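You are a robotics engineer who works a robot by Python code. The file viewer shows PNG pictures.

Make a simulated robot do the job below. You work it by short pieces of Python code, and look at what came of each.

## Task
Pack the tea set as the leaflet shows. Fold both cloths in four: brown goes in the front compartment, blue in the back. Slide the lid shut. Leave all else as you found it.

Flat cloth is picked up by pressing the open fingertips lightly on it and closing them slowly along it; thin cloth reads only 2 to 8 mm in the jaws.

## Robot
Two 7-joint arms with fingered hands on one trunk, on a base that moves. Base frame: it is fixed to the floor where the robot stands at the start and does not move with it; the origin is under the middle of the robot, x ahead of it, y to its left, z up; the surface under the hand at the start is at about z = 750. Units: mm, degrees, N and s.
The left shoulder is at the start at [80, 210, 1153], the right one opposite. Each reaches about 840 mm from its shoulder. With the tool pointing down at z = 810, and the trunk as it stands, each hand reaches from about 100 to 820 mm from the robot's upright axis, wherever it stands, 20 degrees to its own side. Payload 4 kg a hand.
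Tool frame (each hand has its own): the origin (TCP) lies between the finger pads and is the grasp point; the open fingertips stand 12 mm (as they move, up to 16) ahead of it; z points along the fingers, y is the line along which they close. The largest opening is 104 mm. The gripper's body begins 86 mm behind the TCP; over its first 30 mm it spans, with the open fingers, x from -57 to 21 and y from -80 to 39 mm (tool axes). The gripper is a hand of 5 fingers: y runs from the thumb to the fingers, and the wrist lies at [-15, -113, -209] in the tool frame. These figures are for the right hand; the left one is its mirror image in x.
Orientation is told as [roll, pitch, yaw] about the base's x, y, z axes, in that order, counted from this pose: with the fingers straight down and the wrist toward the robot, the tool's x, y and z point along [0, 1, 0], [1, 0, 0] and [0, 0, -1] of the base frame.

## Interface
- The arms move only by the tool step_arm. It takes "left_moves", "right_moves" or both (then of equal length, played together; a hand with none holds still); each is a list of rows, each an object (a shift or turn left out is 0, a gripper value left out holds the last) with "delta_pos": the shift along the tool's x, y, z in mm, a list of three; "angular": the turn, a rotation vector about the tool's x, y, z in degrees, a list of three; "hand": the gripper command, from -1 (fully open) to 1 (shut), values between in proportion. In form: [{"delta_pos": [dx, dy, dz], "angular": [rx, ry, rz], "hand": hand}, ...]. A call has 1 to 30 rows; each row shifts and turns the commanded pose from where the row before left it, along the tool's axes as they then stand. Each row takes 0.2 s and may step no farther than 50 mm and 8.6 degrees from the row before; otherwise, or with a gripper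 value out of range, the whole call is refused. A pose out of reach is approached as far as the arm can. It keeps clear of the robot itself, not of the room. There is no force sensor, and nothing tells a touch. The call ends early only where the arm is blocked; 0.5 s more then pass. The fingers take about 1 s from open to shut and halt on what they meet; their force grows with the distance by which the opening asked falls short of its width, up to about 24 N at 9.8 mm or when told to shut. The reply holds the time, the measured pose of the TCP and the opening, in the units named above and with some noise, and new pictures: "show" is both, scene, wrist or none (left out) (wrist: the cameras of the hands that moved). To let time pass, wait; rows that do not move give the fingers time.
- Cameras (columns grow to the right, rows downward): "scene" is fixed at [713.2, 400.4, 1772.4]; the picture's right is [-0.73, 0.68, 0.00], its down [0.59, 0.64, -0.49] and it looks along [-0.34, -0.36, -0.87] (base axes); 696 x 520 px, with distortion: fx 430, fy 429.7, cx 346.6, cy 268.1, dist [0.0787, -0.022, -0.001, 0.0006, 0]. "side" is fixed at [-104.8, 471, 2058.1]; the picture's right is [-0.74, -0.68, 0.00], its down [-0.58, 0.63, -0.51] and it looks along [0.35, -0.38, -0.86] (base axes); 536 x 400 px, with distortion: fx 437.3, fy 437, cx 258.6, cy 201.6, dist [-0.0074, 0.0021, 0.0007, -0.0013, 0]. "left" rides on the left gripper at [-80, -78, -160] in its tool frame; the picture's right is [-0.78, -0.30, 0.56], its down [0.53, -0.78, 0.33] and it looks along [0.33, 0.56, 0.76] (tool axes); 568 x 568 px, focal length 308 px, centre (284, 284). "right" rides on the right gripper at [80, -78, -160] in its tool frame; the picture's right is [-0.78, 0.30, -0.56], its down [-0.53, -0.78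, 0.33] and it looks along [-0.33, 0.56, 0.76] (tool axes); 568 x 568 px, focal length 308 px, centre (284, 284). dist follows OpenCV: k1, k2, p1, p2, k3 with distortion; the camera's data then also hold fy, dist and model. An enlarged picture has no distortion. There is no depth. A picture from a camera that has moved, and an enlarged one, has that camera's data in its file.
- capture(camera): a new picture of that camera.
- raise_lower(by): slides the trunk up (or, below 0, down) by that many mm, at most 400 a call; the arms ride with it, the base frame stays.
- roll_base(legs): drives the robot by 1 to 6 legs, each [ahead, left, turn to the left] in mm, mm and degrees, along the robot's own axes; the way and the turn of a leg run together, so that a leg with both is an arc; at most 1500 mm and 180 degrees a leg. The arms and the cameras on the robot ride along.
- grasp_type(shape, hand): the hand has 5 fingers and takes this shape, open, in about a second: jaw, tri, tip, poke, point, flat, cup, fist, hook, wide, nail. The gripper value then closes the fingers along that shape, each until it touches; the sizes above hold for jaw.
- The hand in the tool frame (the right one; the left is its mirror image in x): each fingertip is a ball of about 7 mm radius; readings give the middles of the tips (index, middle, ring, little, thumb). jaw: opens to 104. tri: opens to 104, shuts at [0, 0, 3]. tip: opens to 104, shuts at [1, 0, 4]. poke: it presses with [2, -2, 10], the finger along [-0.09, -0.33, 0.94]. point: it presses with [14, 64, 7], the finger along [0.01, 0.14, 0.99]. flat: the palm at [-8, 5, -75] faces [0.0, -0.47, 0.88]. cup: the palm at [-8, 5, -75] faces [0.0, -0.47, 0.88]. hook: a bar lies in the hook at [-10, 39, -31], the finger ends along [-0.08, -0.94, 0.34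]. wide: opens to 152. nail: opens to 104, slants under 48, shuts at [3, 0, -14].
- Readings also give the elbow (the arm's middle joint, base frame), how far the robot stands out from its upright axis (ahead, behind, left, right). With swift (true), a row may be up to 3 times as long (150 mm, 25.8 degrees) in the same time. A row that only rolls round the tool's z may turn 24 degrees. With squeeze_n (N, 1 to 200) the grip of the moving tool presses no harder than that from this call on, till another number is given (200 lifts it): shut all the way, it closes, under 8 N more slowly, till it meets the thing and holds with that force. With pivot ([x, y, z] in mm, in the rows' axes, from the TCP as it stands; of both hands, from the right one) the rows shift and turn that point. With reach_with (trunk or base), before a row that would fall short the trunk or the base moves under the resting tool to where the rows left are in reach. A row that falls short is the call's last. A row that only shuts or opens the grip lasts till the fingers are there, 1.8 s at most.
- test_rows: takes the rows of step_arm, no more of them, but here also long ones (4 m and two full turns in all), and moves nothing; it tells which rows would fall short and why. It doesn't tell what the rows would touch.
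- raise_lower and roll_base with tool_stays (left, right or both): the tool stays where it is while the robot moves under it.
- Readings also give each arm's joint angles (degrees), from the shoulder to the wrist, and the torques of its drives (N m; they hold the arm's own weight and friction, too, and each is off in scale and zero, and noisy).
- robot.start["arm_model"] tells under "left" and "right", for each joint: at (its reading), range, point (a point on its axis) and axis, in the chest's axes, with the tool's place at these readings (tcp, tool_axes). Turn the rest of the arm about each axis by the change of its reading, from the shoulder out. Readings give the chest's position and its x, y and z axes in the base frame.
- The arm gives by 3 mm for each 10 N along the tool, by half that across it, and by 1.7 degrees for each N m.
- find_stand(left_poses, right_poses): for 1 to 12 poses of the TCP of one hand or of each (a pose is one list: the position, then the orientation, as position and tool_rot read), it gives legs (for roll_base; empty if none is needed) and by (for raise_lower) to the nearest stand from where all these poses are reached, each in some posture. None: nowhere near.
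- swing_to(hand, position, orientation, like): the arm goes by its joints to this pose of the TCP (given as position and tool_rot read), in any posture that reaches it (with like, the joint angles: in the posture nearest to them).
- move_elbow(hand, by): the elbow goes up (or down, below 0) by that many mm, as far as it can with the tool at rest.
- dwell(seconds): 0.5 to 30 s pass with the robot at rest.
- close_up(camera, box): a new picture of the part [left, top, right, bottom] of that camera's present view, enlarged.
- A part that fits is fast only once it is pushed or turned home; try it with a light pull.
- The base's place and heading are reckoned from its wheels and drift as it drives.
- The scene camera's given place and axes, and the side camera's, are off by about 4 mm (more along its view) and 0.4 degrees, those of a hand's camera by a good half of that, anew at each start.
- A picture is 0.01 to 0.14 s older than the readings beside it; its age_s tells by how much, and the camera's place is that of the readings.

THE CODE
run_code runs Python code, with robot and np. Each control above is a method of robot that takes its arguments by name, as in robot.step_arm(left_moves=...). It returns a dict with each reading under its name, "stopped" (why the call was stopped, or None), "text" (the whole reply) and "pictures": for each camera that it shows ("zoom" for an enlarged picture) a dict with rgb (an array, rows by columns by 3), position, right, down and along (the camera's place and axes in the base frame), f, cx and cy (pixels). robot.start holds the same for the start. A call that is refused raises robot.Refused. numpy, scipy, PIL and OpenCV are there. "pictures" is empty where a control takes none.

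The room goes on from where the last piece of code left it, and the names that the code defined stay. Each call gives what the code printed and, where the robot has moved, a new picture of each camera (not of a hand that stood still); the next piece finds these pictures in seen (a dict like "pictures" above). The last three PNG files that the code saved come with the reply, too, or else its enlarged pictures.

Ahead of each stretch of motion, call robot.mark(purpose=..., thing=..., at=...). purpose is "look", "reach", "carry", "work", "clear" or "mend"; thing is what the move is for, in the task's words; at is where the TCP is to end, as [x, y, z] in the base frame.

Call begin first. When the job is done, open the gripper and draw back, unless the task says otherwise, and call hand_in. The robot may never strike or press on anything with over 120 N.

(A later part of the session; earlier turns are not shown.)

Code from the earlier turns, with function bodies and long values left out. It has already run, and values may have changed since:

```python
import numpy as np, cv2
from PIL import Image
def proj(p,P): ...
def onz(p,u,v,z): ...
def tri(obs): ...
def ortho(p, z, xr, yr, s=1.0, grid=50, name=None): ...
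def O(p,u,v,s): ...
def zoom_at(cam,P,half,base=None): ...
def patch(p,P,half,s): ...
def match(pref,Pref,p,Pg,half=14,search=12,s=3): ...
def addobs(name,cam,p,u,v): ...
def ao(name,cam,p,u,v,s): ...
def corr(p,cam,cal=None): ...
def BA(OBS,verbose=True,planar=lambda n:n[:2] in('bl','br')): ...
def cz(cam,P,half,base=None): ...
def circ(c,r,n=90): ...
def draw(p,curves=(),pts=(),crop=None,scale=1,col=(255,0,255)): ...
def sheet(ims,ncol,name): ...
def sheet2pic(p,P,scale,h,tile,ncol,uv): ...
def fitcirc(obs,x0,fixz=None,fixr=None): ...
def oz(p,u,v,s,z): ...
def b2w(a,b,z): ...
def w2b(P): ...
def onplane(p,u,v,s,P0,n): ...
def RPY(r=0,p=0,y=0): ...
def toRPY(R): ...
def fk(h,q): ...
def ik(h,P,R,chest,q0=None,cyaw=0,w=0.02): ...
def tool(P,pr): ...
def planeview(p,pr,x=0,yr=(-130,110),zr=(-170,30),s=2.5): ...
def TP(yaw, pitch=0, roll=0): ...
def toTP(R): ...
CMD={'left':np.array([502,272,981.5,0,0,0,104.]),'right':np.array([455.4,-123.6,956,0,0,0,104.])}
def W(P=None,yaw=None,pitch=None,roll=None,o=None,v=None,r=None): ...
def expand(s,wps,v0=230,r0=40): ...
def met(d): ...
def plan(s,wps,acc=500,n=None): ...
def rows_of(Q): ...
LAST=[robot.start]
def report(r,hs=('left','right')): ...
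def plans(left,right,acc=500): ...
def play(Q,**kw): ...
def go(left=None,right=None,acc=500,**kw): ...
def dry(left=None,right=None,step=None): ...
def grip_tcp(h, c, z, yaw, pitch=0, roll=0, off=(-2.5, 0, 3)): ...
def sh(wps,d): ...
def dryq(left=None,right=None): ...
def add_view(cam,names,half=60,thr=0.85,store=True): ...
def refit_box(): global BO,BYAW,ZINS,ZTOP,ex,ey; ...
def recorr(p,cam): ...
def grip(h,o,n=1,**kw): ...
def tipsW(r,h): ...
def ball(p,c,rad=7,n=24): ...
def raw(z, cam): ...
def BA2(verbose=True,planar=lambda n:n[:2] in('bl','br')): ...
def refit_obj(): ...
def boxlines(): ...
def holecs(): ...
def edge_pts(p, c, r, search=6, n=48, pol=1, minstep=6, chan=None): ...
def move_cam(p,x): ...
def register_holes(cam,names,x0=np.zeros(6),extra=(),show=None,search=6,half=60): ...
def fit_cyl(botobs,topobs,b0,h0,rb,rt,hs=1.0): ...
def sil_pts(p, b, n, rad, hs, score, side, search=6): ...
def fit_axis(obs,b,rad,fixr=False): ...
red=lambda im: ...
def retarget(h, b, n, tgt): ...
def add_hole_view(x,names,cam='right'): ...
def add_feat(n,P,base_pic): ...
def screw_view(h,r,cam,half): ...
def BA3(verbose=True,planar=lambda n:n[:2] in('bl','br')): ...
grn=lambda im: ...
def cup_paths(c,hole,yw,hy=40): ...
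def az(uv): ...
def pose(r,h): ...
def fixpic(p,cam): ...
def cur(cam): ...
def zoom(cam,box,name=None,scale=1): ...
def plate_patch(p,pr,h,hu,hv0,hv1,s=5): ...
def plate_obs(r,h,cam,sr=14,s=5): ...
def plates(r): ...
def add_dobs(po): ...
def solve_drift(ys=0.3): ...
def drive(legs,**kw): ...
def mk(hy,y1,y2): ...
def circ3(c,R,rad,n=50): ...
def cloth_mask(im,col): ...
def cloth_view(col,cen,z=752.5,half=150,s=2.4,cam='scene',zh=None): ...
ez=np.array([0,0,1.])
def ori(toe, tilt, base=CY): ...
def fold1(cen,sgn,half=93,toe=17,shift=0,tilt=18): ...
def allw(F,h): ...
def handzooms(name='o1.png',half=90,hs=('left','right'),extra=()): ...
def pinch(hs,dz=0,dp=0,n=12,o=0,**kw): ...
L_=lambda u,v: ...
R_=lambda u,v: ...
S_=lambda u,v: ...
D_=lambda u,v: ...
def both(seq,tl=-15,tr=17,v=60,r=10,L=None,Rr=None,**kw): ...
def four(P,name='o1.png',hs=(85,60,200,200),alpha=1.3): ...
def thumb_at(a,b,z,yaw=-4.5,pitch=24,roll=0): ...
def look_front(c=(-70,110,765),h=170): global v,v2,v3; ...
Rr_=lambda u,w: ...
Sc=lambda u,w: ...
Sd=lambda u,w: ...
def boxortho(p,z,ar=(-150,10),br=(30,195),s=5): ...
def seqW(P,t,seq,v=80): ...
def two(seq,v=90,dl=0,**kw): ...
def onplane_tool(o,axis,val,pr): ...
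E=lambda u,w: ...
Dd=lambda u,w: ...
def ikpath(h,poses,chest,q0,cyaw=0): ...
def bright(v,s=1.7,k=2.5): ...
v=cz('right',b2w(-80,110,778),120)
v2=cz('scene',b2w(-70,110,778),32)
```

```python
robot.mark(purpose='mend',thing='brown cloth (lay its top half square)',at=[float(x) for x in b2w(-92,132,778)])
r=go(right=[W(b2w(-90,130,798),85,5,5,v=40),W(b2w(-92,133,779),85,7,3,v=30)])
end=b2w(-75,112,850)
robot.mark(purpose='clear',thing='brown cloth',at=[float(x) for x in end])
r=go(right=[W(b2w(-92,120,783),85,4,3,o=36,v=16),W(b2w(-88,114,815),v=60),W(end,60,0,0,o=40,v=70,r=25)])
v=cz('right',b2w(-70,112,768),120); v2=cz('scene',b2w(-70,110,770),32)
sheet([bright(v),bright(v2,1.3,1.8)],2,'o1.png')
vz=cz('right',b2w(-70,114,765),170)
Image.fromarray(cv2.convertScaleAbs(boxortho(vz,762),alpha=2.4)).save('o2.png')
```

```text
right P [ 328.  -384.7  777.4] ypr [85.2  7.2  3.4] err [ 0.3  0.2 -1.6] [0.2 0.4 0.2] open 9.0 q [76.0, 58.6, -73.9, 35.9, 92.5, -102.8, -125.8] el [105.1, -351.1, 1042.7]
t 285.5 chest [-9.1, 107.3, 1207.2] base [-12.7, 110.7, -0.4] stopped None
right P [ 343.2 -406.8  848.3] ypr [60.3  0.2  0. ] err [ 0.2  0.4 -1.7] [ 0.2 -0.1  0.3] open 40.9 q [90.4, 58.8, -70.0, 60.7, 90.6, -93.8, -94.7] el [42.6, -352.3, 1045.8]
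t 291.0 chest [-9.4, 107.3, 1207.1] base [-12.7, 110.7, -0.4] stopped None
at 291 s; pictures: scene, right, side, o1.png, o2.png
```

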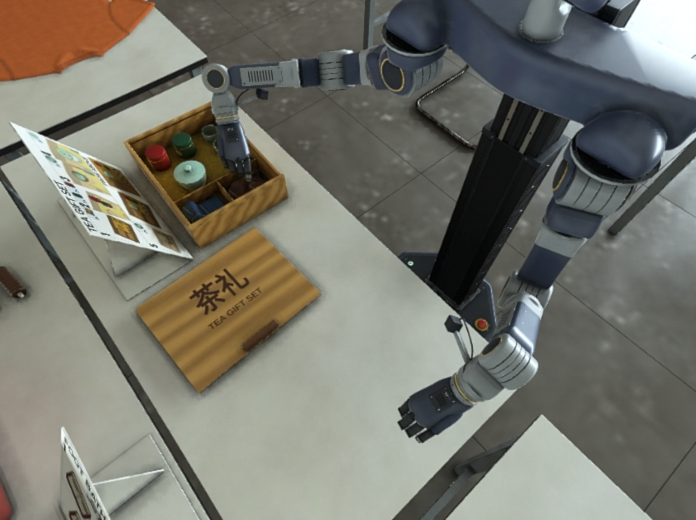

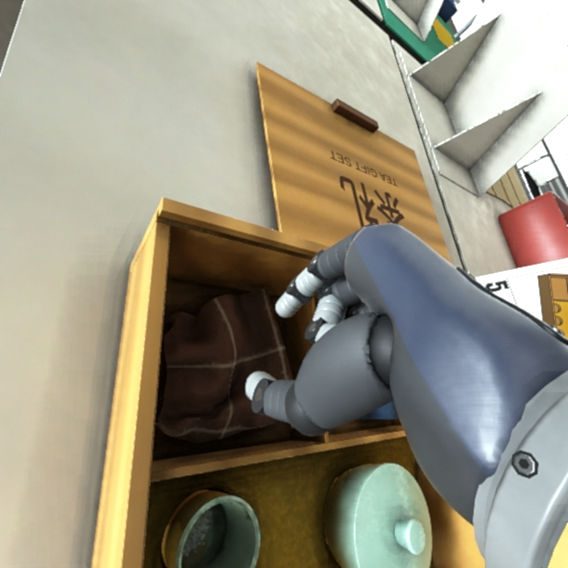

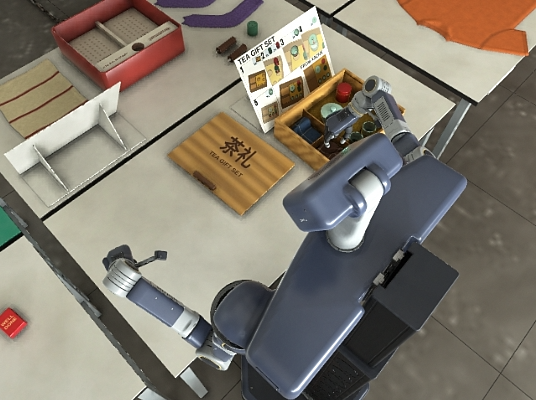

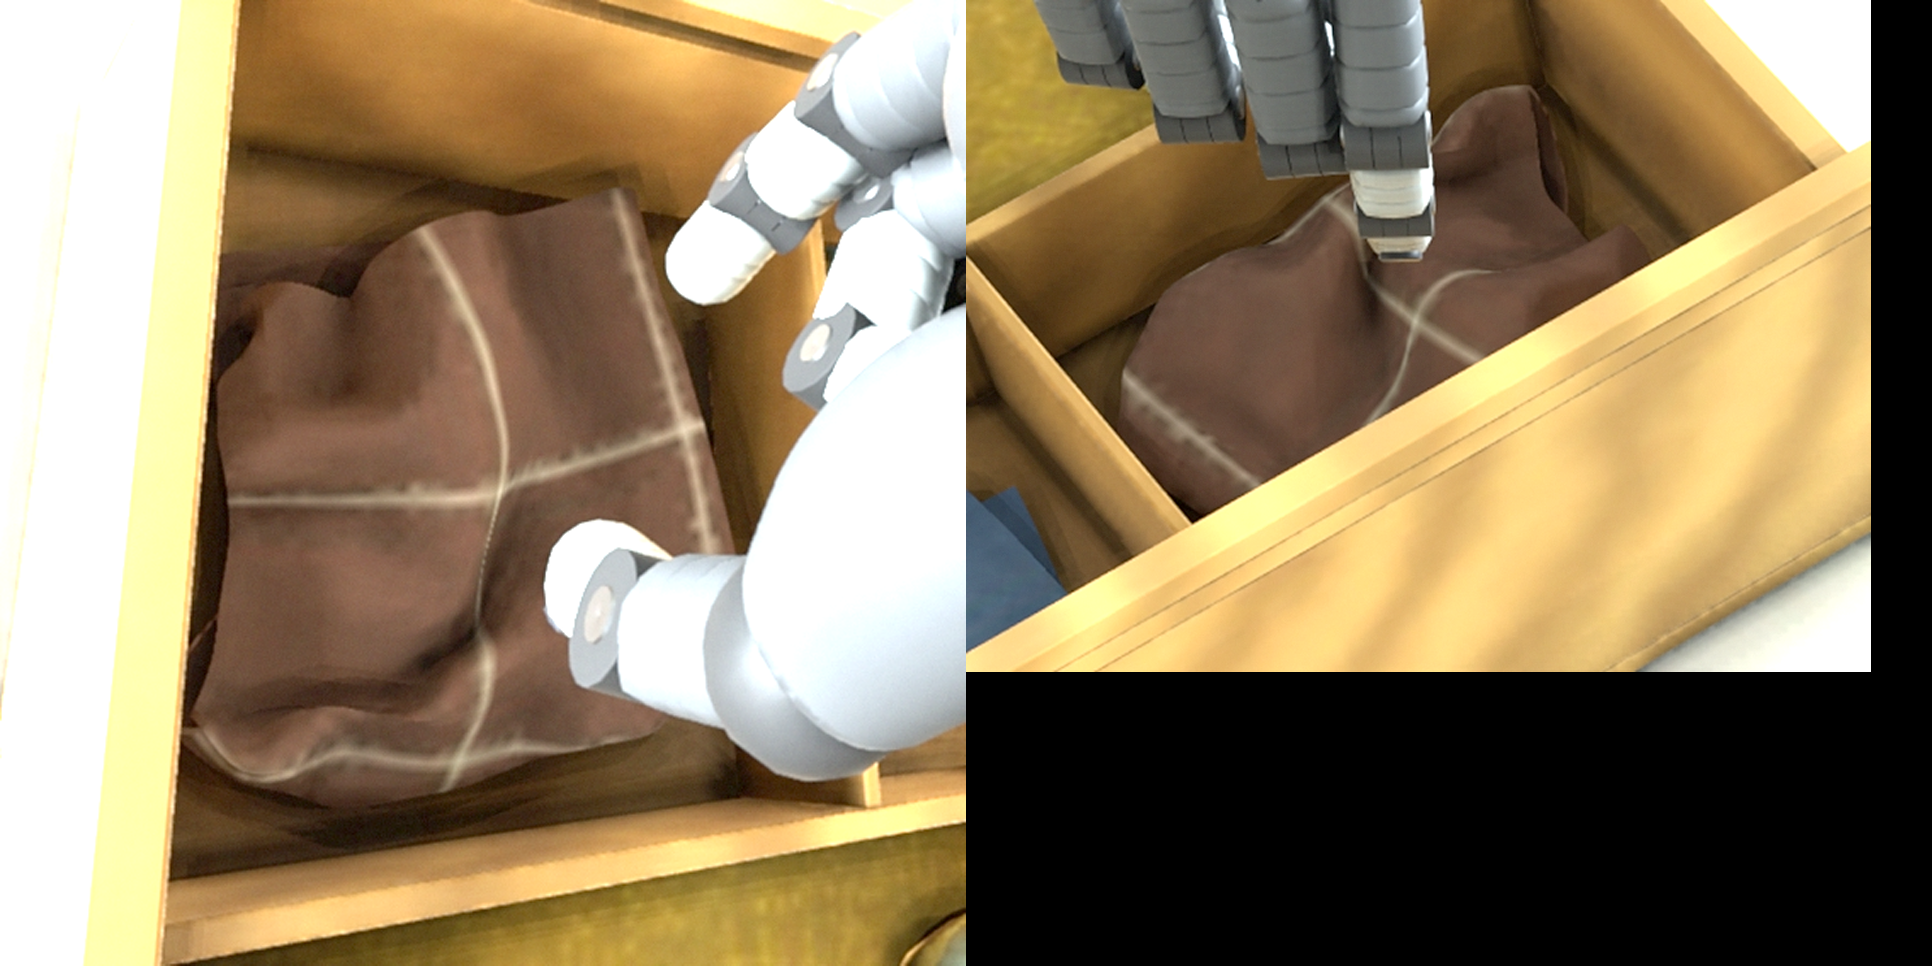

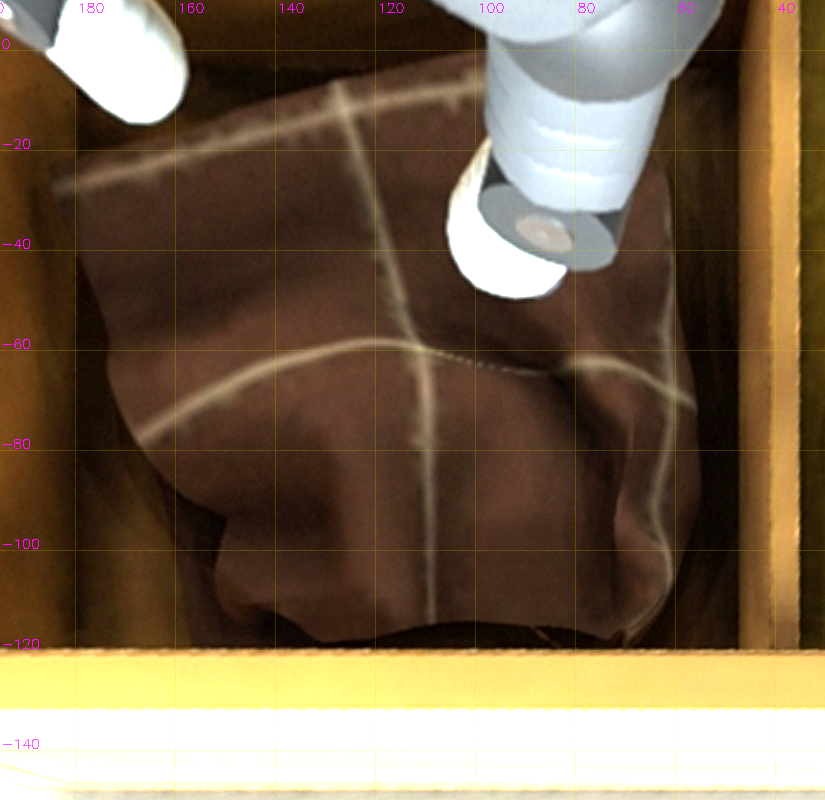

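```python
end=b2w(-30,98,885)
robot.mark(purpose='clear',thing='brown cloth',at=[float(x) for x in end])
r=go(right=[W(end,-4.5,6,0,o=40,v=90,r=38)])
v=cz('right',b2w(-70,114,768),110); v2=cz('scene',b2w(-70,110,770),32)
sheet([bright(v),bright(v2,1.3,1.8)],2,'o1.png')
vz=cz('right',b2w(-70,114,765),170)
Image.fromarray(cv2.convertScaleAbs(boxortho(vz,762),alpha=2.4)).save('o2.png')
```

```text
right P [ 387.5 -425.2  884.2] ypr [-4.5  6.1  0.1] err [ 0.7 -0.6 -0.8] [ 0.1 -0.1 -0. ] open 40.9 q [99.5, 38.6, -57.5, 89.4, 56.4, -72.2, -31.9] el [20.9, -278.2, 969.0]
t 296.0 chest [-10.2, 107.6, 1207.7] base [-12.7, 110.7, -0.4] stopped None
at 296 s; pictures: scene, right, side, o1.png, o2.png
```

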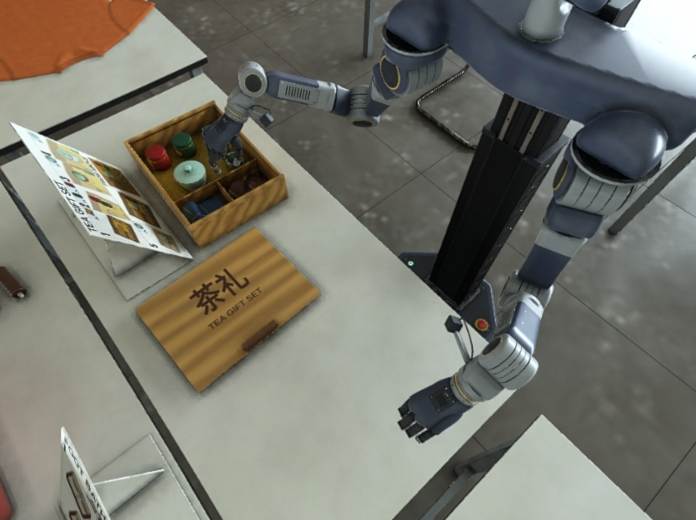

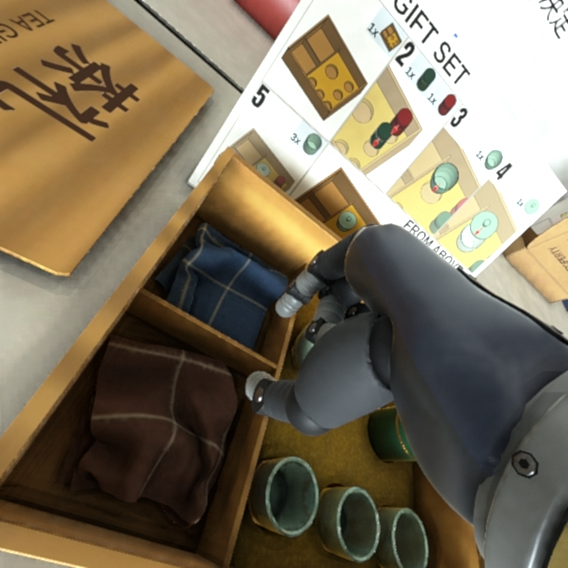

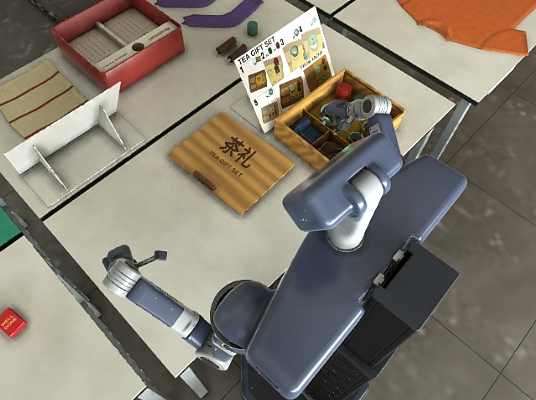

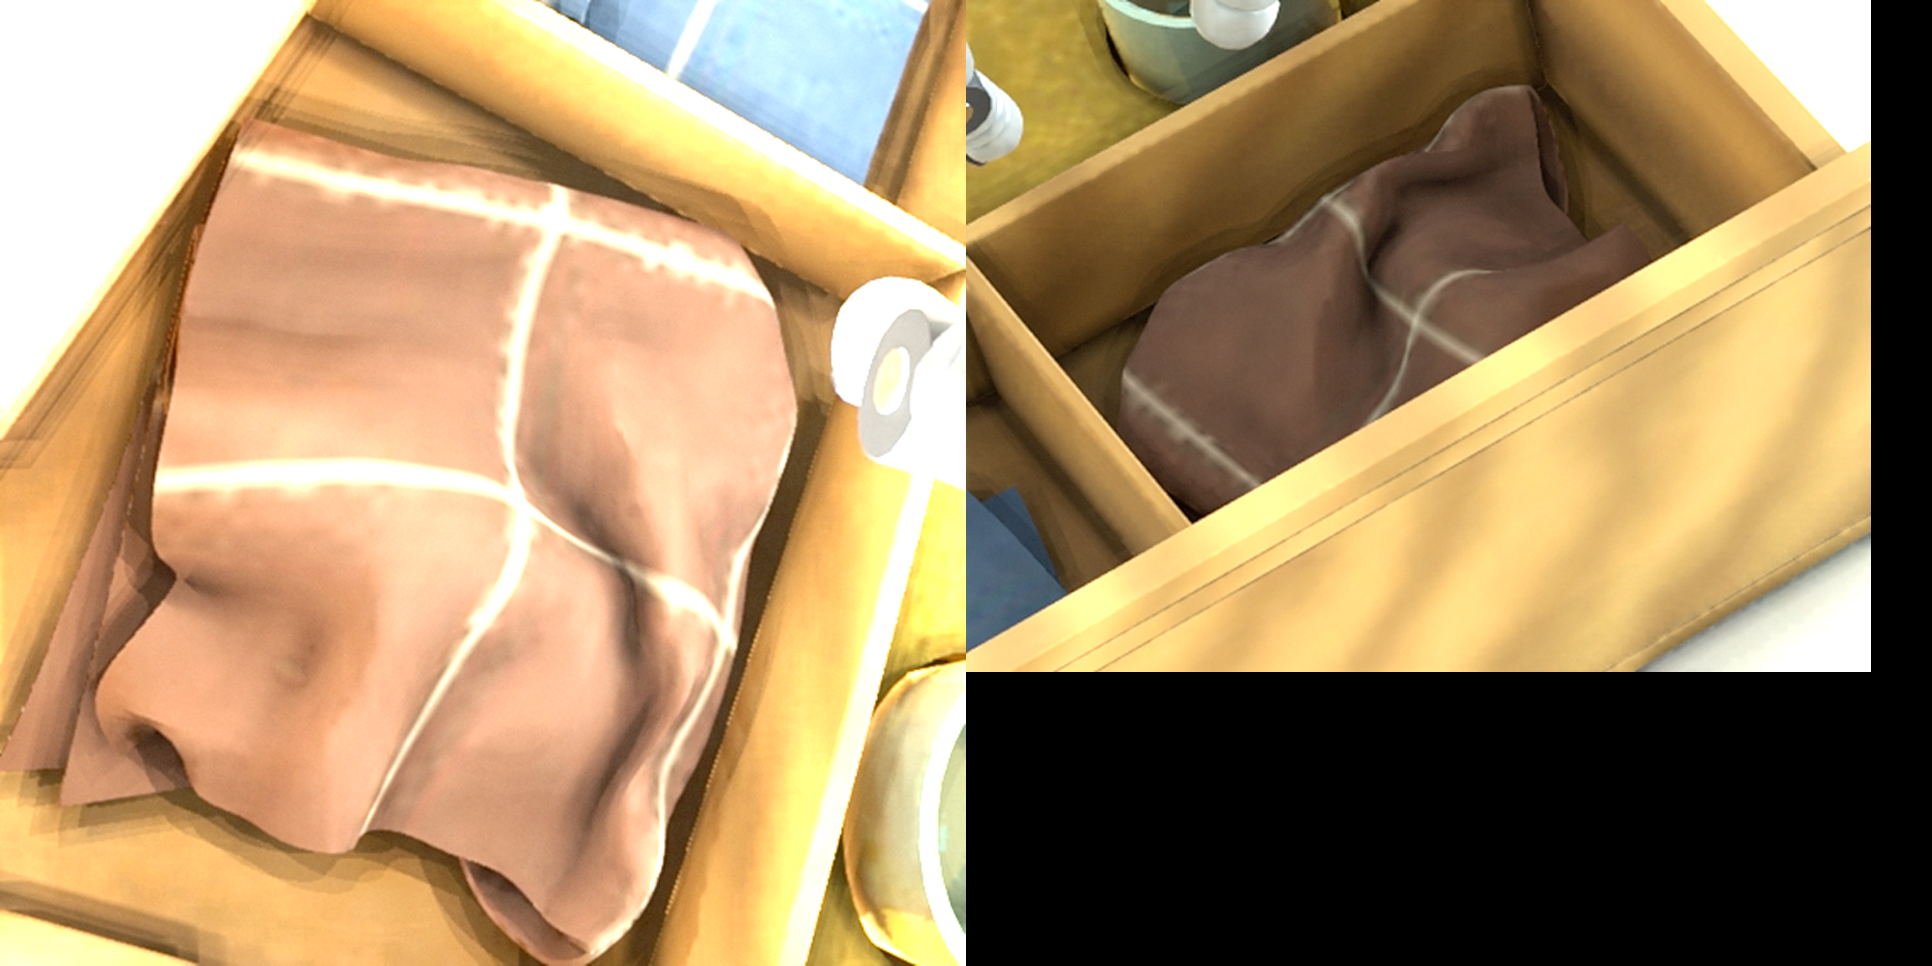

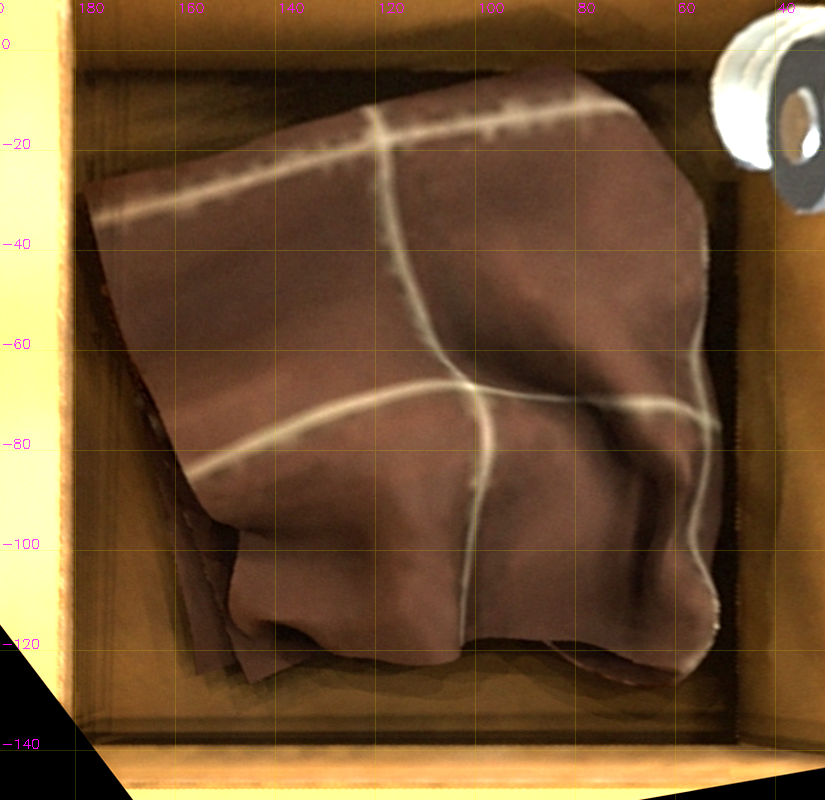

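```python
for n,obs in [('ruck',[(v,520/1.7,505/1.7),(v2,(1417-966)/1.3,320/1.3)]),('tip',[(v,590/1.7,955/1.7),(v2,(1533-966)/1.3,88/1.3)])]:
    X,res=tri(obs); print(n,np.round(w2b(X),1),np.round(res,1))
robot.mark(purpose='reach',thing='lid',at=[603,-18,778])
r=drive([[65,-166,0]])
po=plates(r); add_dobs(po); solve_drift()
```

```text
ruck [-72.  107.  782.8] [0.3 0.3]
tip [-125.3   68.8  785. ] [0.8 0.8]
left P [542.7 205.8 886.2] ypr [-18.2  -0.1   0.3] err [ 0.8 -0.9  0.8] [ 0.3  0.  -0.2] open 42.4 q [26.8, 19.2, -10.5, 103.5, 22.8, -89.8, -27.0] el [201.1, 192.1, 920.2]
right P [ 449.9 -588.4  883.2] ypr [-4.4  6.   0.1] err [ 0.7 -0.6 -0.8] [ 0.1 -0.   0.1] open 40.9 q [99.4, 38.7, -57.5, 89.3, 56.5, -72.2, -31.9] el [80.6, -436.1, 966.1]
t 297.9 chest [51.9, -55.5, 1208.2] base [52.5, -52.8, -0.4] stopped None
left scene plate off -14.0 -14.0 score 0.0
left side plate off 1.0 7.6 score 0.36
right scene plate off -4.0 4.0 score 0.77
right side plate off -4.8 8.0 score 0.72
drift [5.51, 1.06, 0.08] res [-0.1, 0.5, 0.4, 0.1, 0.2, 0.0, 0.0]
at 298 s; pictures: scene, right, left, side, 1157_zoom.png, 1158_zoom.png, 1159_zoom.png
```

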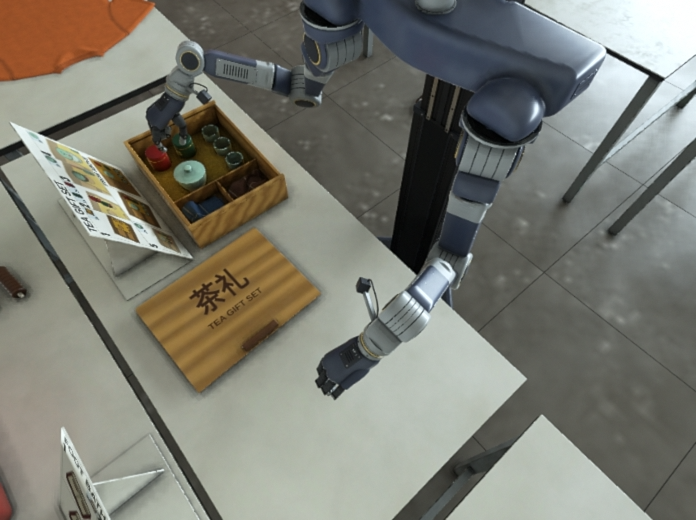

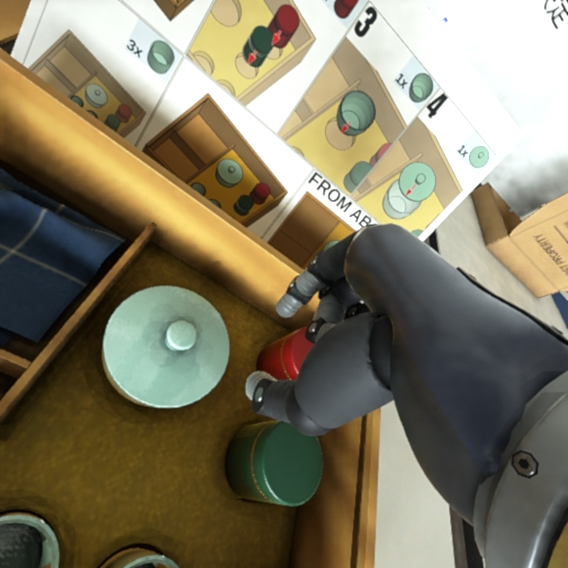

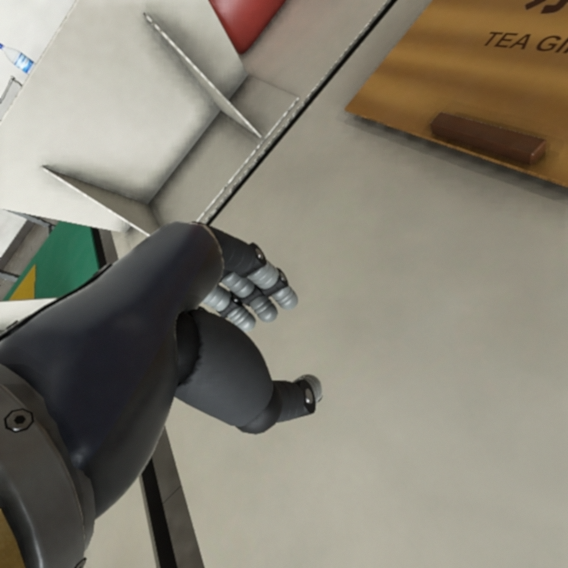

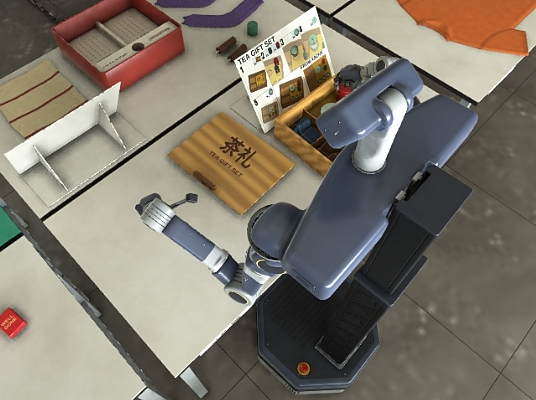

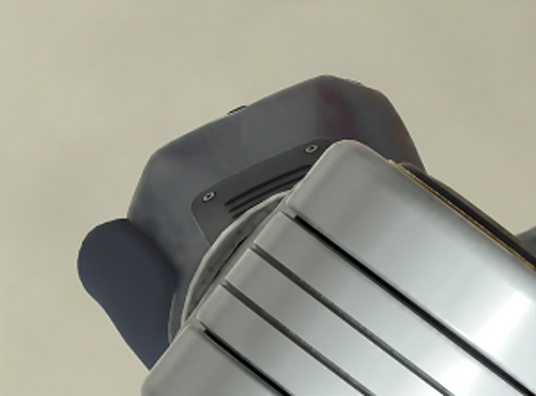

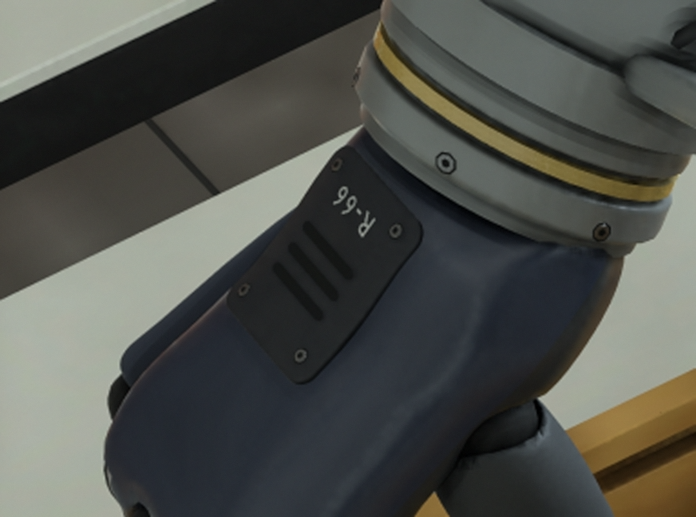

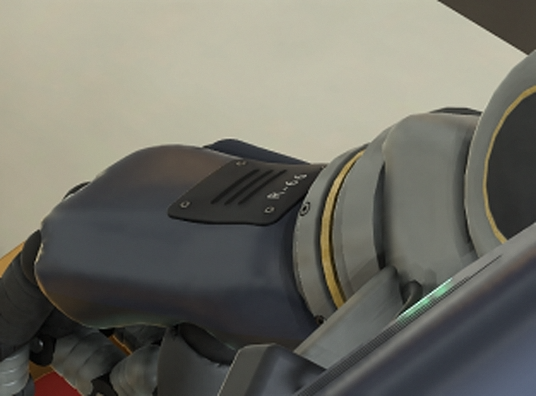

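```python
import linecache
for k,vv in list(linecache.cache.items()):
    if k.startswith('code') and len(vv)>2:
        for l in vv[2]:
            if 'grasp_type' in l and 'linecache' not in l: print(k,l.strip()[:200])
G=np.array([604.5,-17.2,778.0])
pre=[W([585,90,870],-55,10,-2,v=150,r=35),W(G+[0,8,45],-90,17.5,-3.5,o=42,v=130,r=35)]
print(dryq(left=pre+[W(G),W(G+ez*25,-90,28),W([600,10,890]),W([570,50,890],-50,28,r=40),W([540,80,890],-4.5,28)]))
```

```text
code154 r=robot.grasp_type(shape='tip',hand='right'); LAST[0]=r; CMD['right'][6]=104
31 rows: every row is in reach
at 298 s; pictures: scene, side
```

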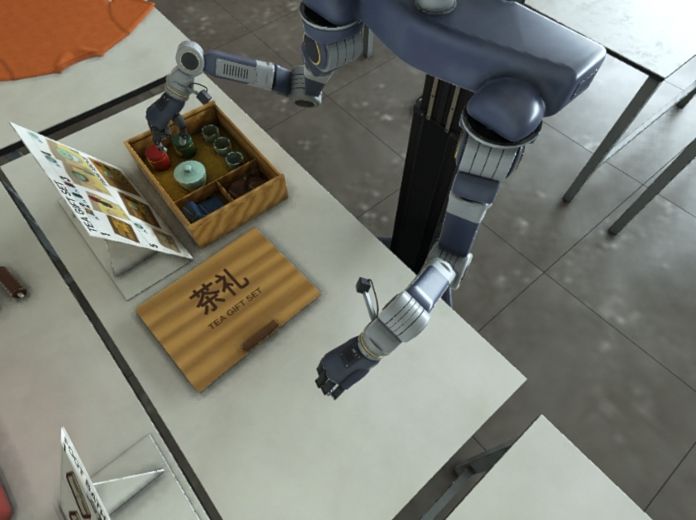

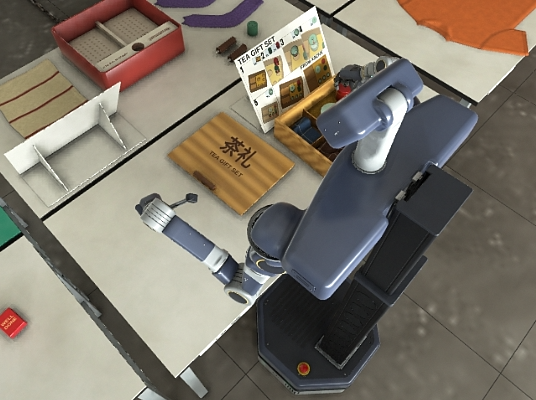

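```python
robot.mark(purpose='reach',thing='lid',at=[float(x) for x in G])
r=robot.grasp_type(shape='tri',hand='left'); LAST[0]=r; CMD['left'][6]=104
print(r['left_fingertips'],r['left_opening'])
```

```text
[[-7.7, 55.0, 3.7], [9.2, 58.0, 3.9], [24.6, -7.2, -49.3], [36.0, -9.0, -55.9], [0.1, -58.7, 0.1]] 95.2
at 299 s; pictures: scene, left, side
```

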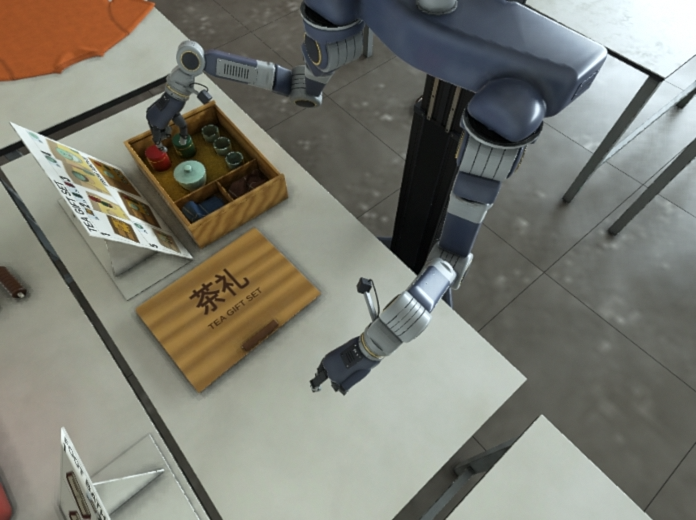

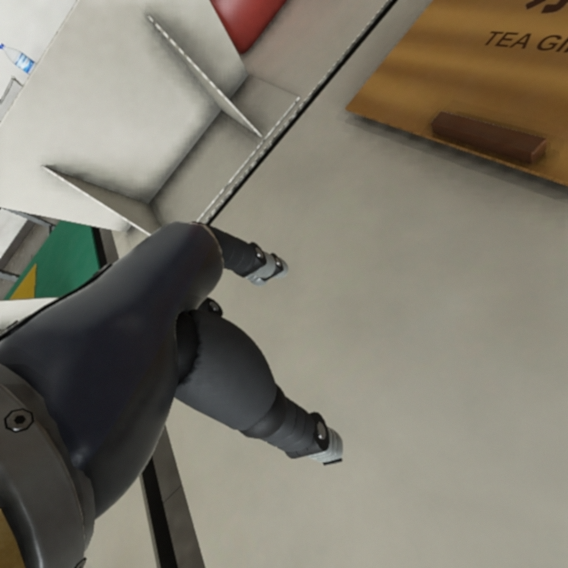

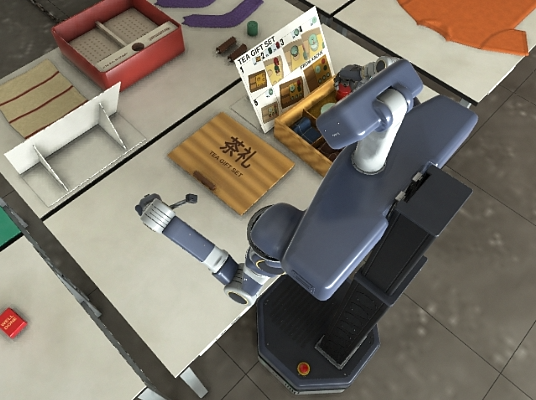

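```python
G=np.array([606.0,-17.2,778.0])
r=go(left=[W([585,90,865],-55,10,0,o=60,v=160,r=35),W(G+[0,6,45],-89.8,17.5,0,o=42,v=140,r=35),W(G+[0,1,22],v=60)])
print(r['left_fingertips'],np.round(tipsW(r,'left'),1))
po=plates(r); add_dobs(po); solve_drift(ys=0.5)
print(np.round(pose(r,'left')[0],1),np.round(tipsW(r,'left')[[0,1,4]],1))
def seg(a,b,n=40): return np.linspace(a,b,n)
def boxw(x0,x1,y0,y1,z): return np.vstack([seg([x0,y0,z],[x1,y0,z]),seg([x1,y0,z],[x1,y1,z],8),seg([x1,y1,z],[x0,y1,z]),seg([x0,y1,z],[x0,y0,z],8)])
hc=[boxw(556.5,656.5,-13,-28,783.5),seg([556.5,-13,770.5],[656.5,-13,770.5]),seg([500,-8.3,770.5],[720,-8.3,770.5],60)]
v=cz('left',np.array([606,-18,778.]),130); v2=cz('scene',np.array([606,-18,785.]),30)
sheet([draw(v,hc,scale=1.7),draw(v2,hc,pts=tipsW(r,'left')[[0,1,4]],scale=1.3)],2,'o1.png')
```

```text
left P [607.6 -15.7 799.4] ypr [-89.9  17.4  -0.1] err [ 1.6  0.5 -0.6] [ 0.1  0.1 -0.1] open 41.4 q [7.0, 42.3, -16.9, 43.8, 66.1, -83.0, -91.3] el [316.2, 184.4, 974.0]
t 303.0 chest [52.0, -53.6, 1207.3] base [52.5, -52.8, -0.4] stopped None
[[-9.3, 27.8, 3.8], [8.2, 27.7, 4.0], [25.1, -6.8, -54.8], [37.2, -8.5, -61.1], [-0.3, -29.1, 2.8]] [[598.3 -43.3 804.1]
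 [615.8 -43.3 803.9]
 [632.7   7.2 849.6]
 [644.8  10.7 855.1]
 [607.2  11.3 788. ]]
left scene plate off 3.6 1.4 score 0.93
left side plate off 2.4 1.4 score 0.86
right scene plate off -0.4 -1.0 score 0.76
right side plate off -0.2 -0.2 score 0.73
drift [2.93, -1.22, 0.3] res [-0.2, -0.5, 1.7, -0.2, 0.1, 1.5, -0.8, 1.0, -0.6, 0.4, 1.0, -0.2, 0.1, -0.0, 0.4]
[604.8 -15.9 799.4] [[595.7 -43.6 804.1]
 [613.2 -43.5 803.9]
 [604.4  11.  788. ]]
at 303 s; pictures: scene, left, side, o1.png
```

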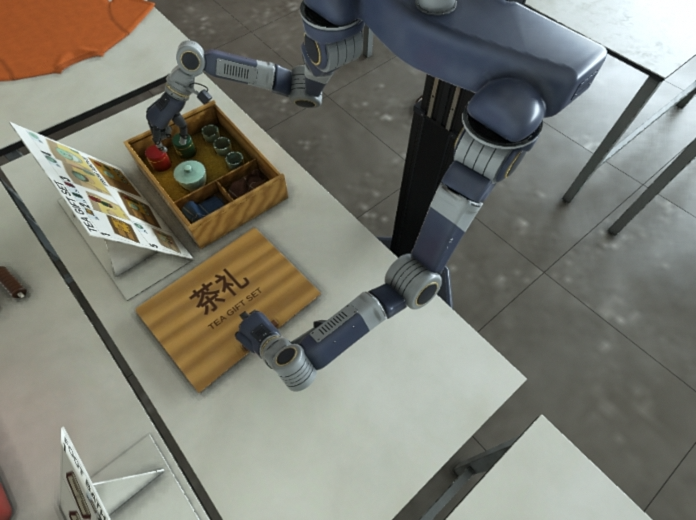

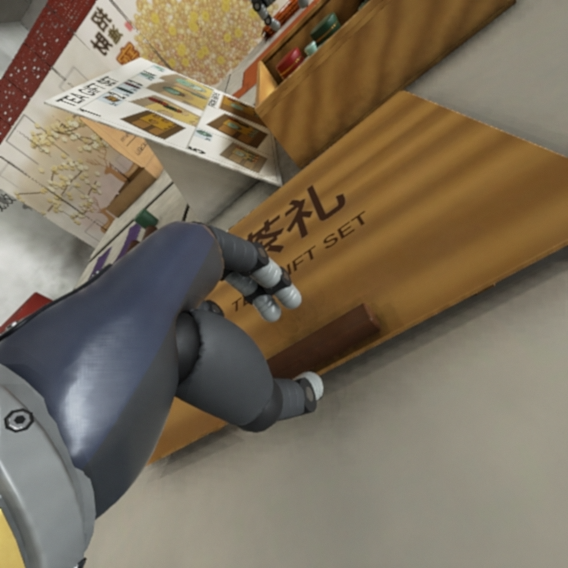

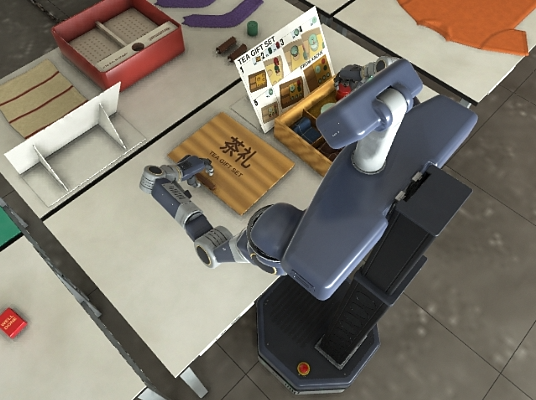

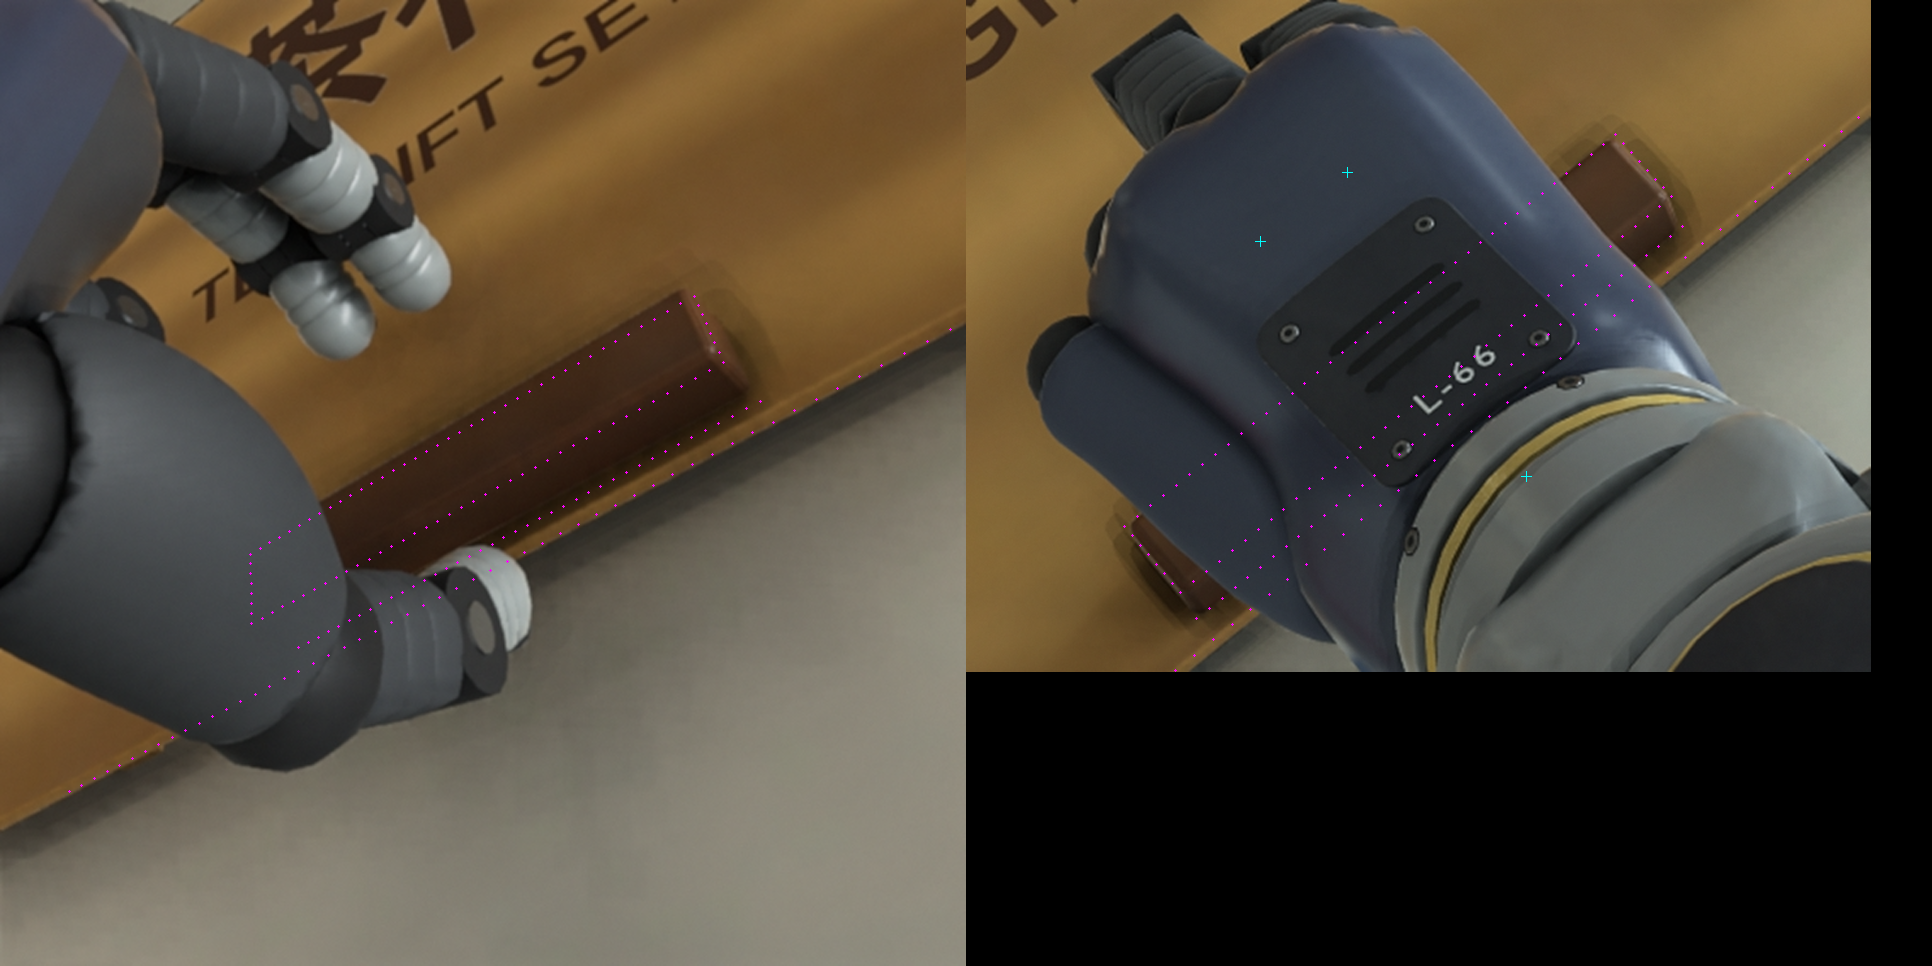

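```python
va=cz('left',np.array([560,-18,778.]),45); vb=cz('left',np.array([421,-9,770.]),40) if False else None
lc=cur('left'); print(proj(lc,np.array([[421,-293,770.5],[792,-8,770.5],[421,-8,770.5]])))
vb=cz('left',np.array([425,-290,770.]),30); vc=cz('left',np.array([790,-9,770.]),30)
ims=[draw(p,pts=q,scale=1.15) for p,q in((va,[[557.3,-13.8,782.6],[557.4,-27.4,784.3],[557.2,-13.9,769.7]]),(vb,[[420.5,-286,770.5],[425,-293.5,770.5]]),(vc,[[792.5,-8,770.5]]))]
sheet([cv2.convertScaleAbs(i,alpha=1.7) for i in ims],3,'o1.png'); print(ims[0].shape)
```

```text
[[401.   90.3]
 [142.6 465.8]
 [651.1 195. ]]
(653, 653, 3)
at 303 s; pictures: o1.png
```

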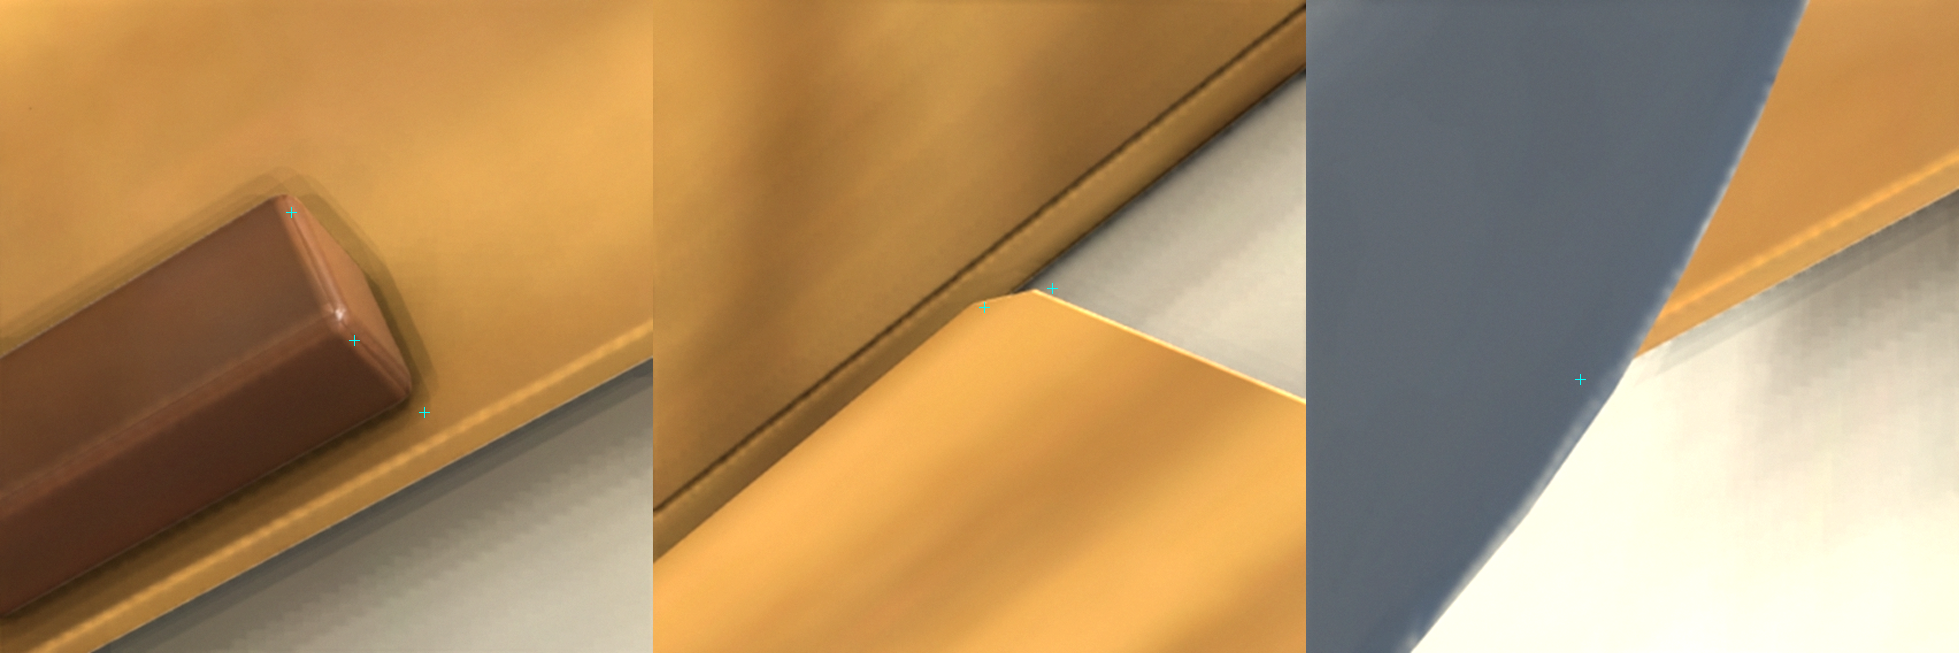

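```python
G=np.array([606.0,-18.2,778.5])
e=pose(LAST[0],'left')[0]-CMD['left'][:3]; print(e)
r=go(left=[W(G-[e[0],e[1],0]+ez*6,-89.8,17.5,0,v=40),W(G-[e[0],e[1],0],o=28,v=25)])
tq={h:np.array(r[h+'_joint torques']) for h in CMD}
print(r['left_fingertips'],np.round(tipsW(r,'left')[[0,1,4]],1))
v=cz('left',np.array([606,-18,778.]),75); v2=cz('side',np.array([606,-18,780.]),18)
sheet([bright(v,1.6,1.4),bright(v2,1.8,1.2)],2,'o1.png')
```

```text
[ 1.6  0.5 -0.6]
left P [603.7 -17.4 777.4] ypr [-89.7  17.4  -0.1] err [-0.8  1.3 -1.1] [0.1 0.1 0.1] open 29.0 q [6.2, 42.3, -16.6, 39.6, 66.4, -80.8, -94.8] el [315.7, 183.7, 976.3]
t 305.3 chest [52.0, -53.6, 1207.3] base [52.5, -52.8, -0.4] stopped None
[[-9.4, 21.3, 3.2], [9.0, 20.9, 3.9], [25.1, -6.8, -54.8], [36.4, -7.2, -61.6], [-0.1, -22.2, 3.6]] [[594.4 -38.7 780.7]
 [612.8 -38.5 779.9]
 [603.4   2.7 767.3]]
at 305 s; pictures: scene, left, side, o1.png
```

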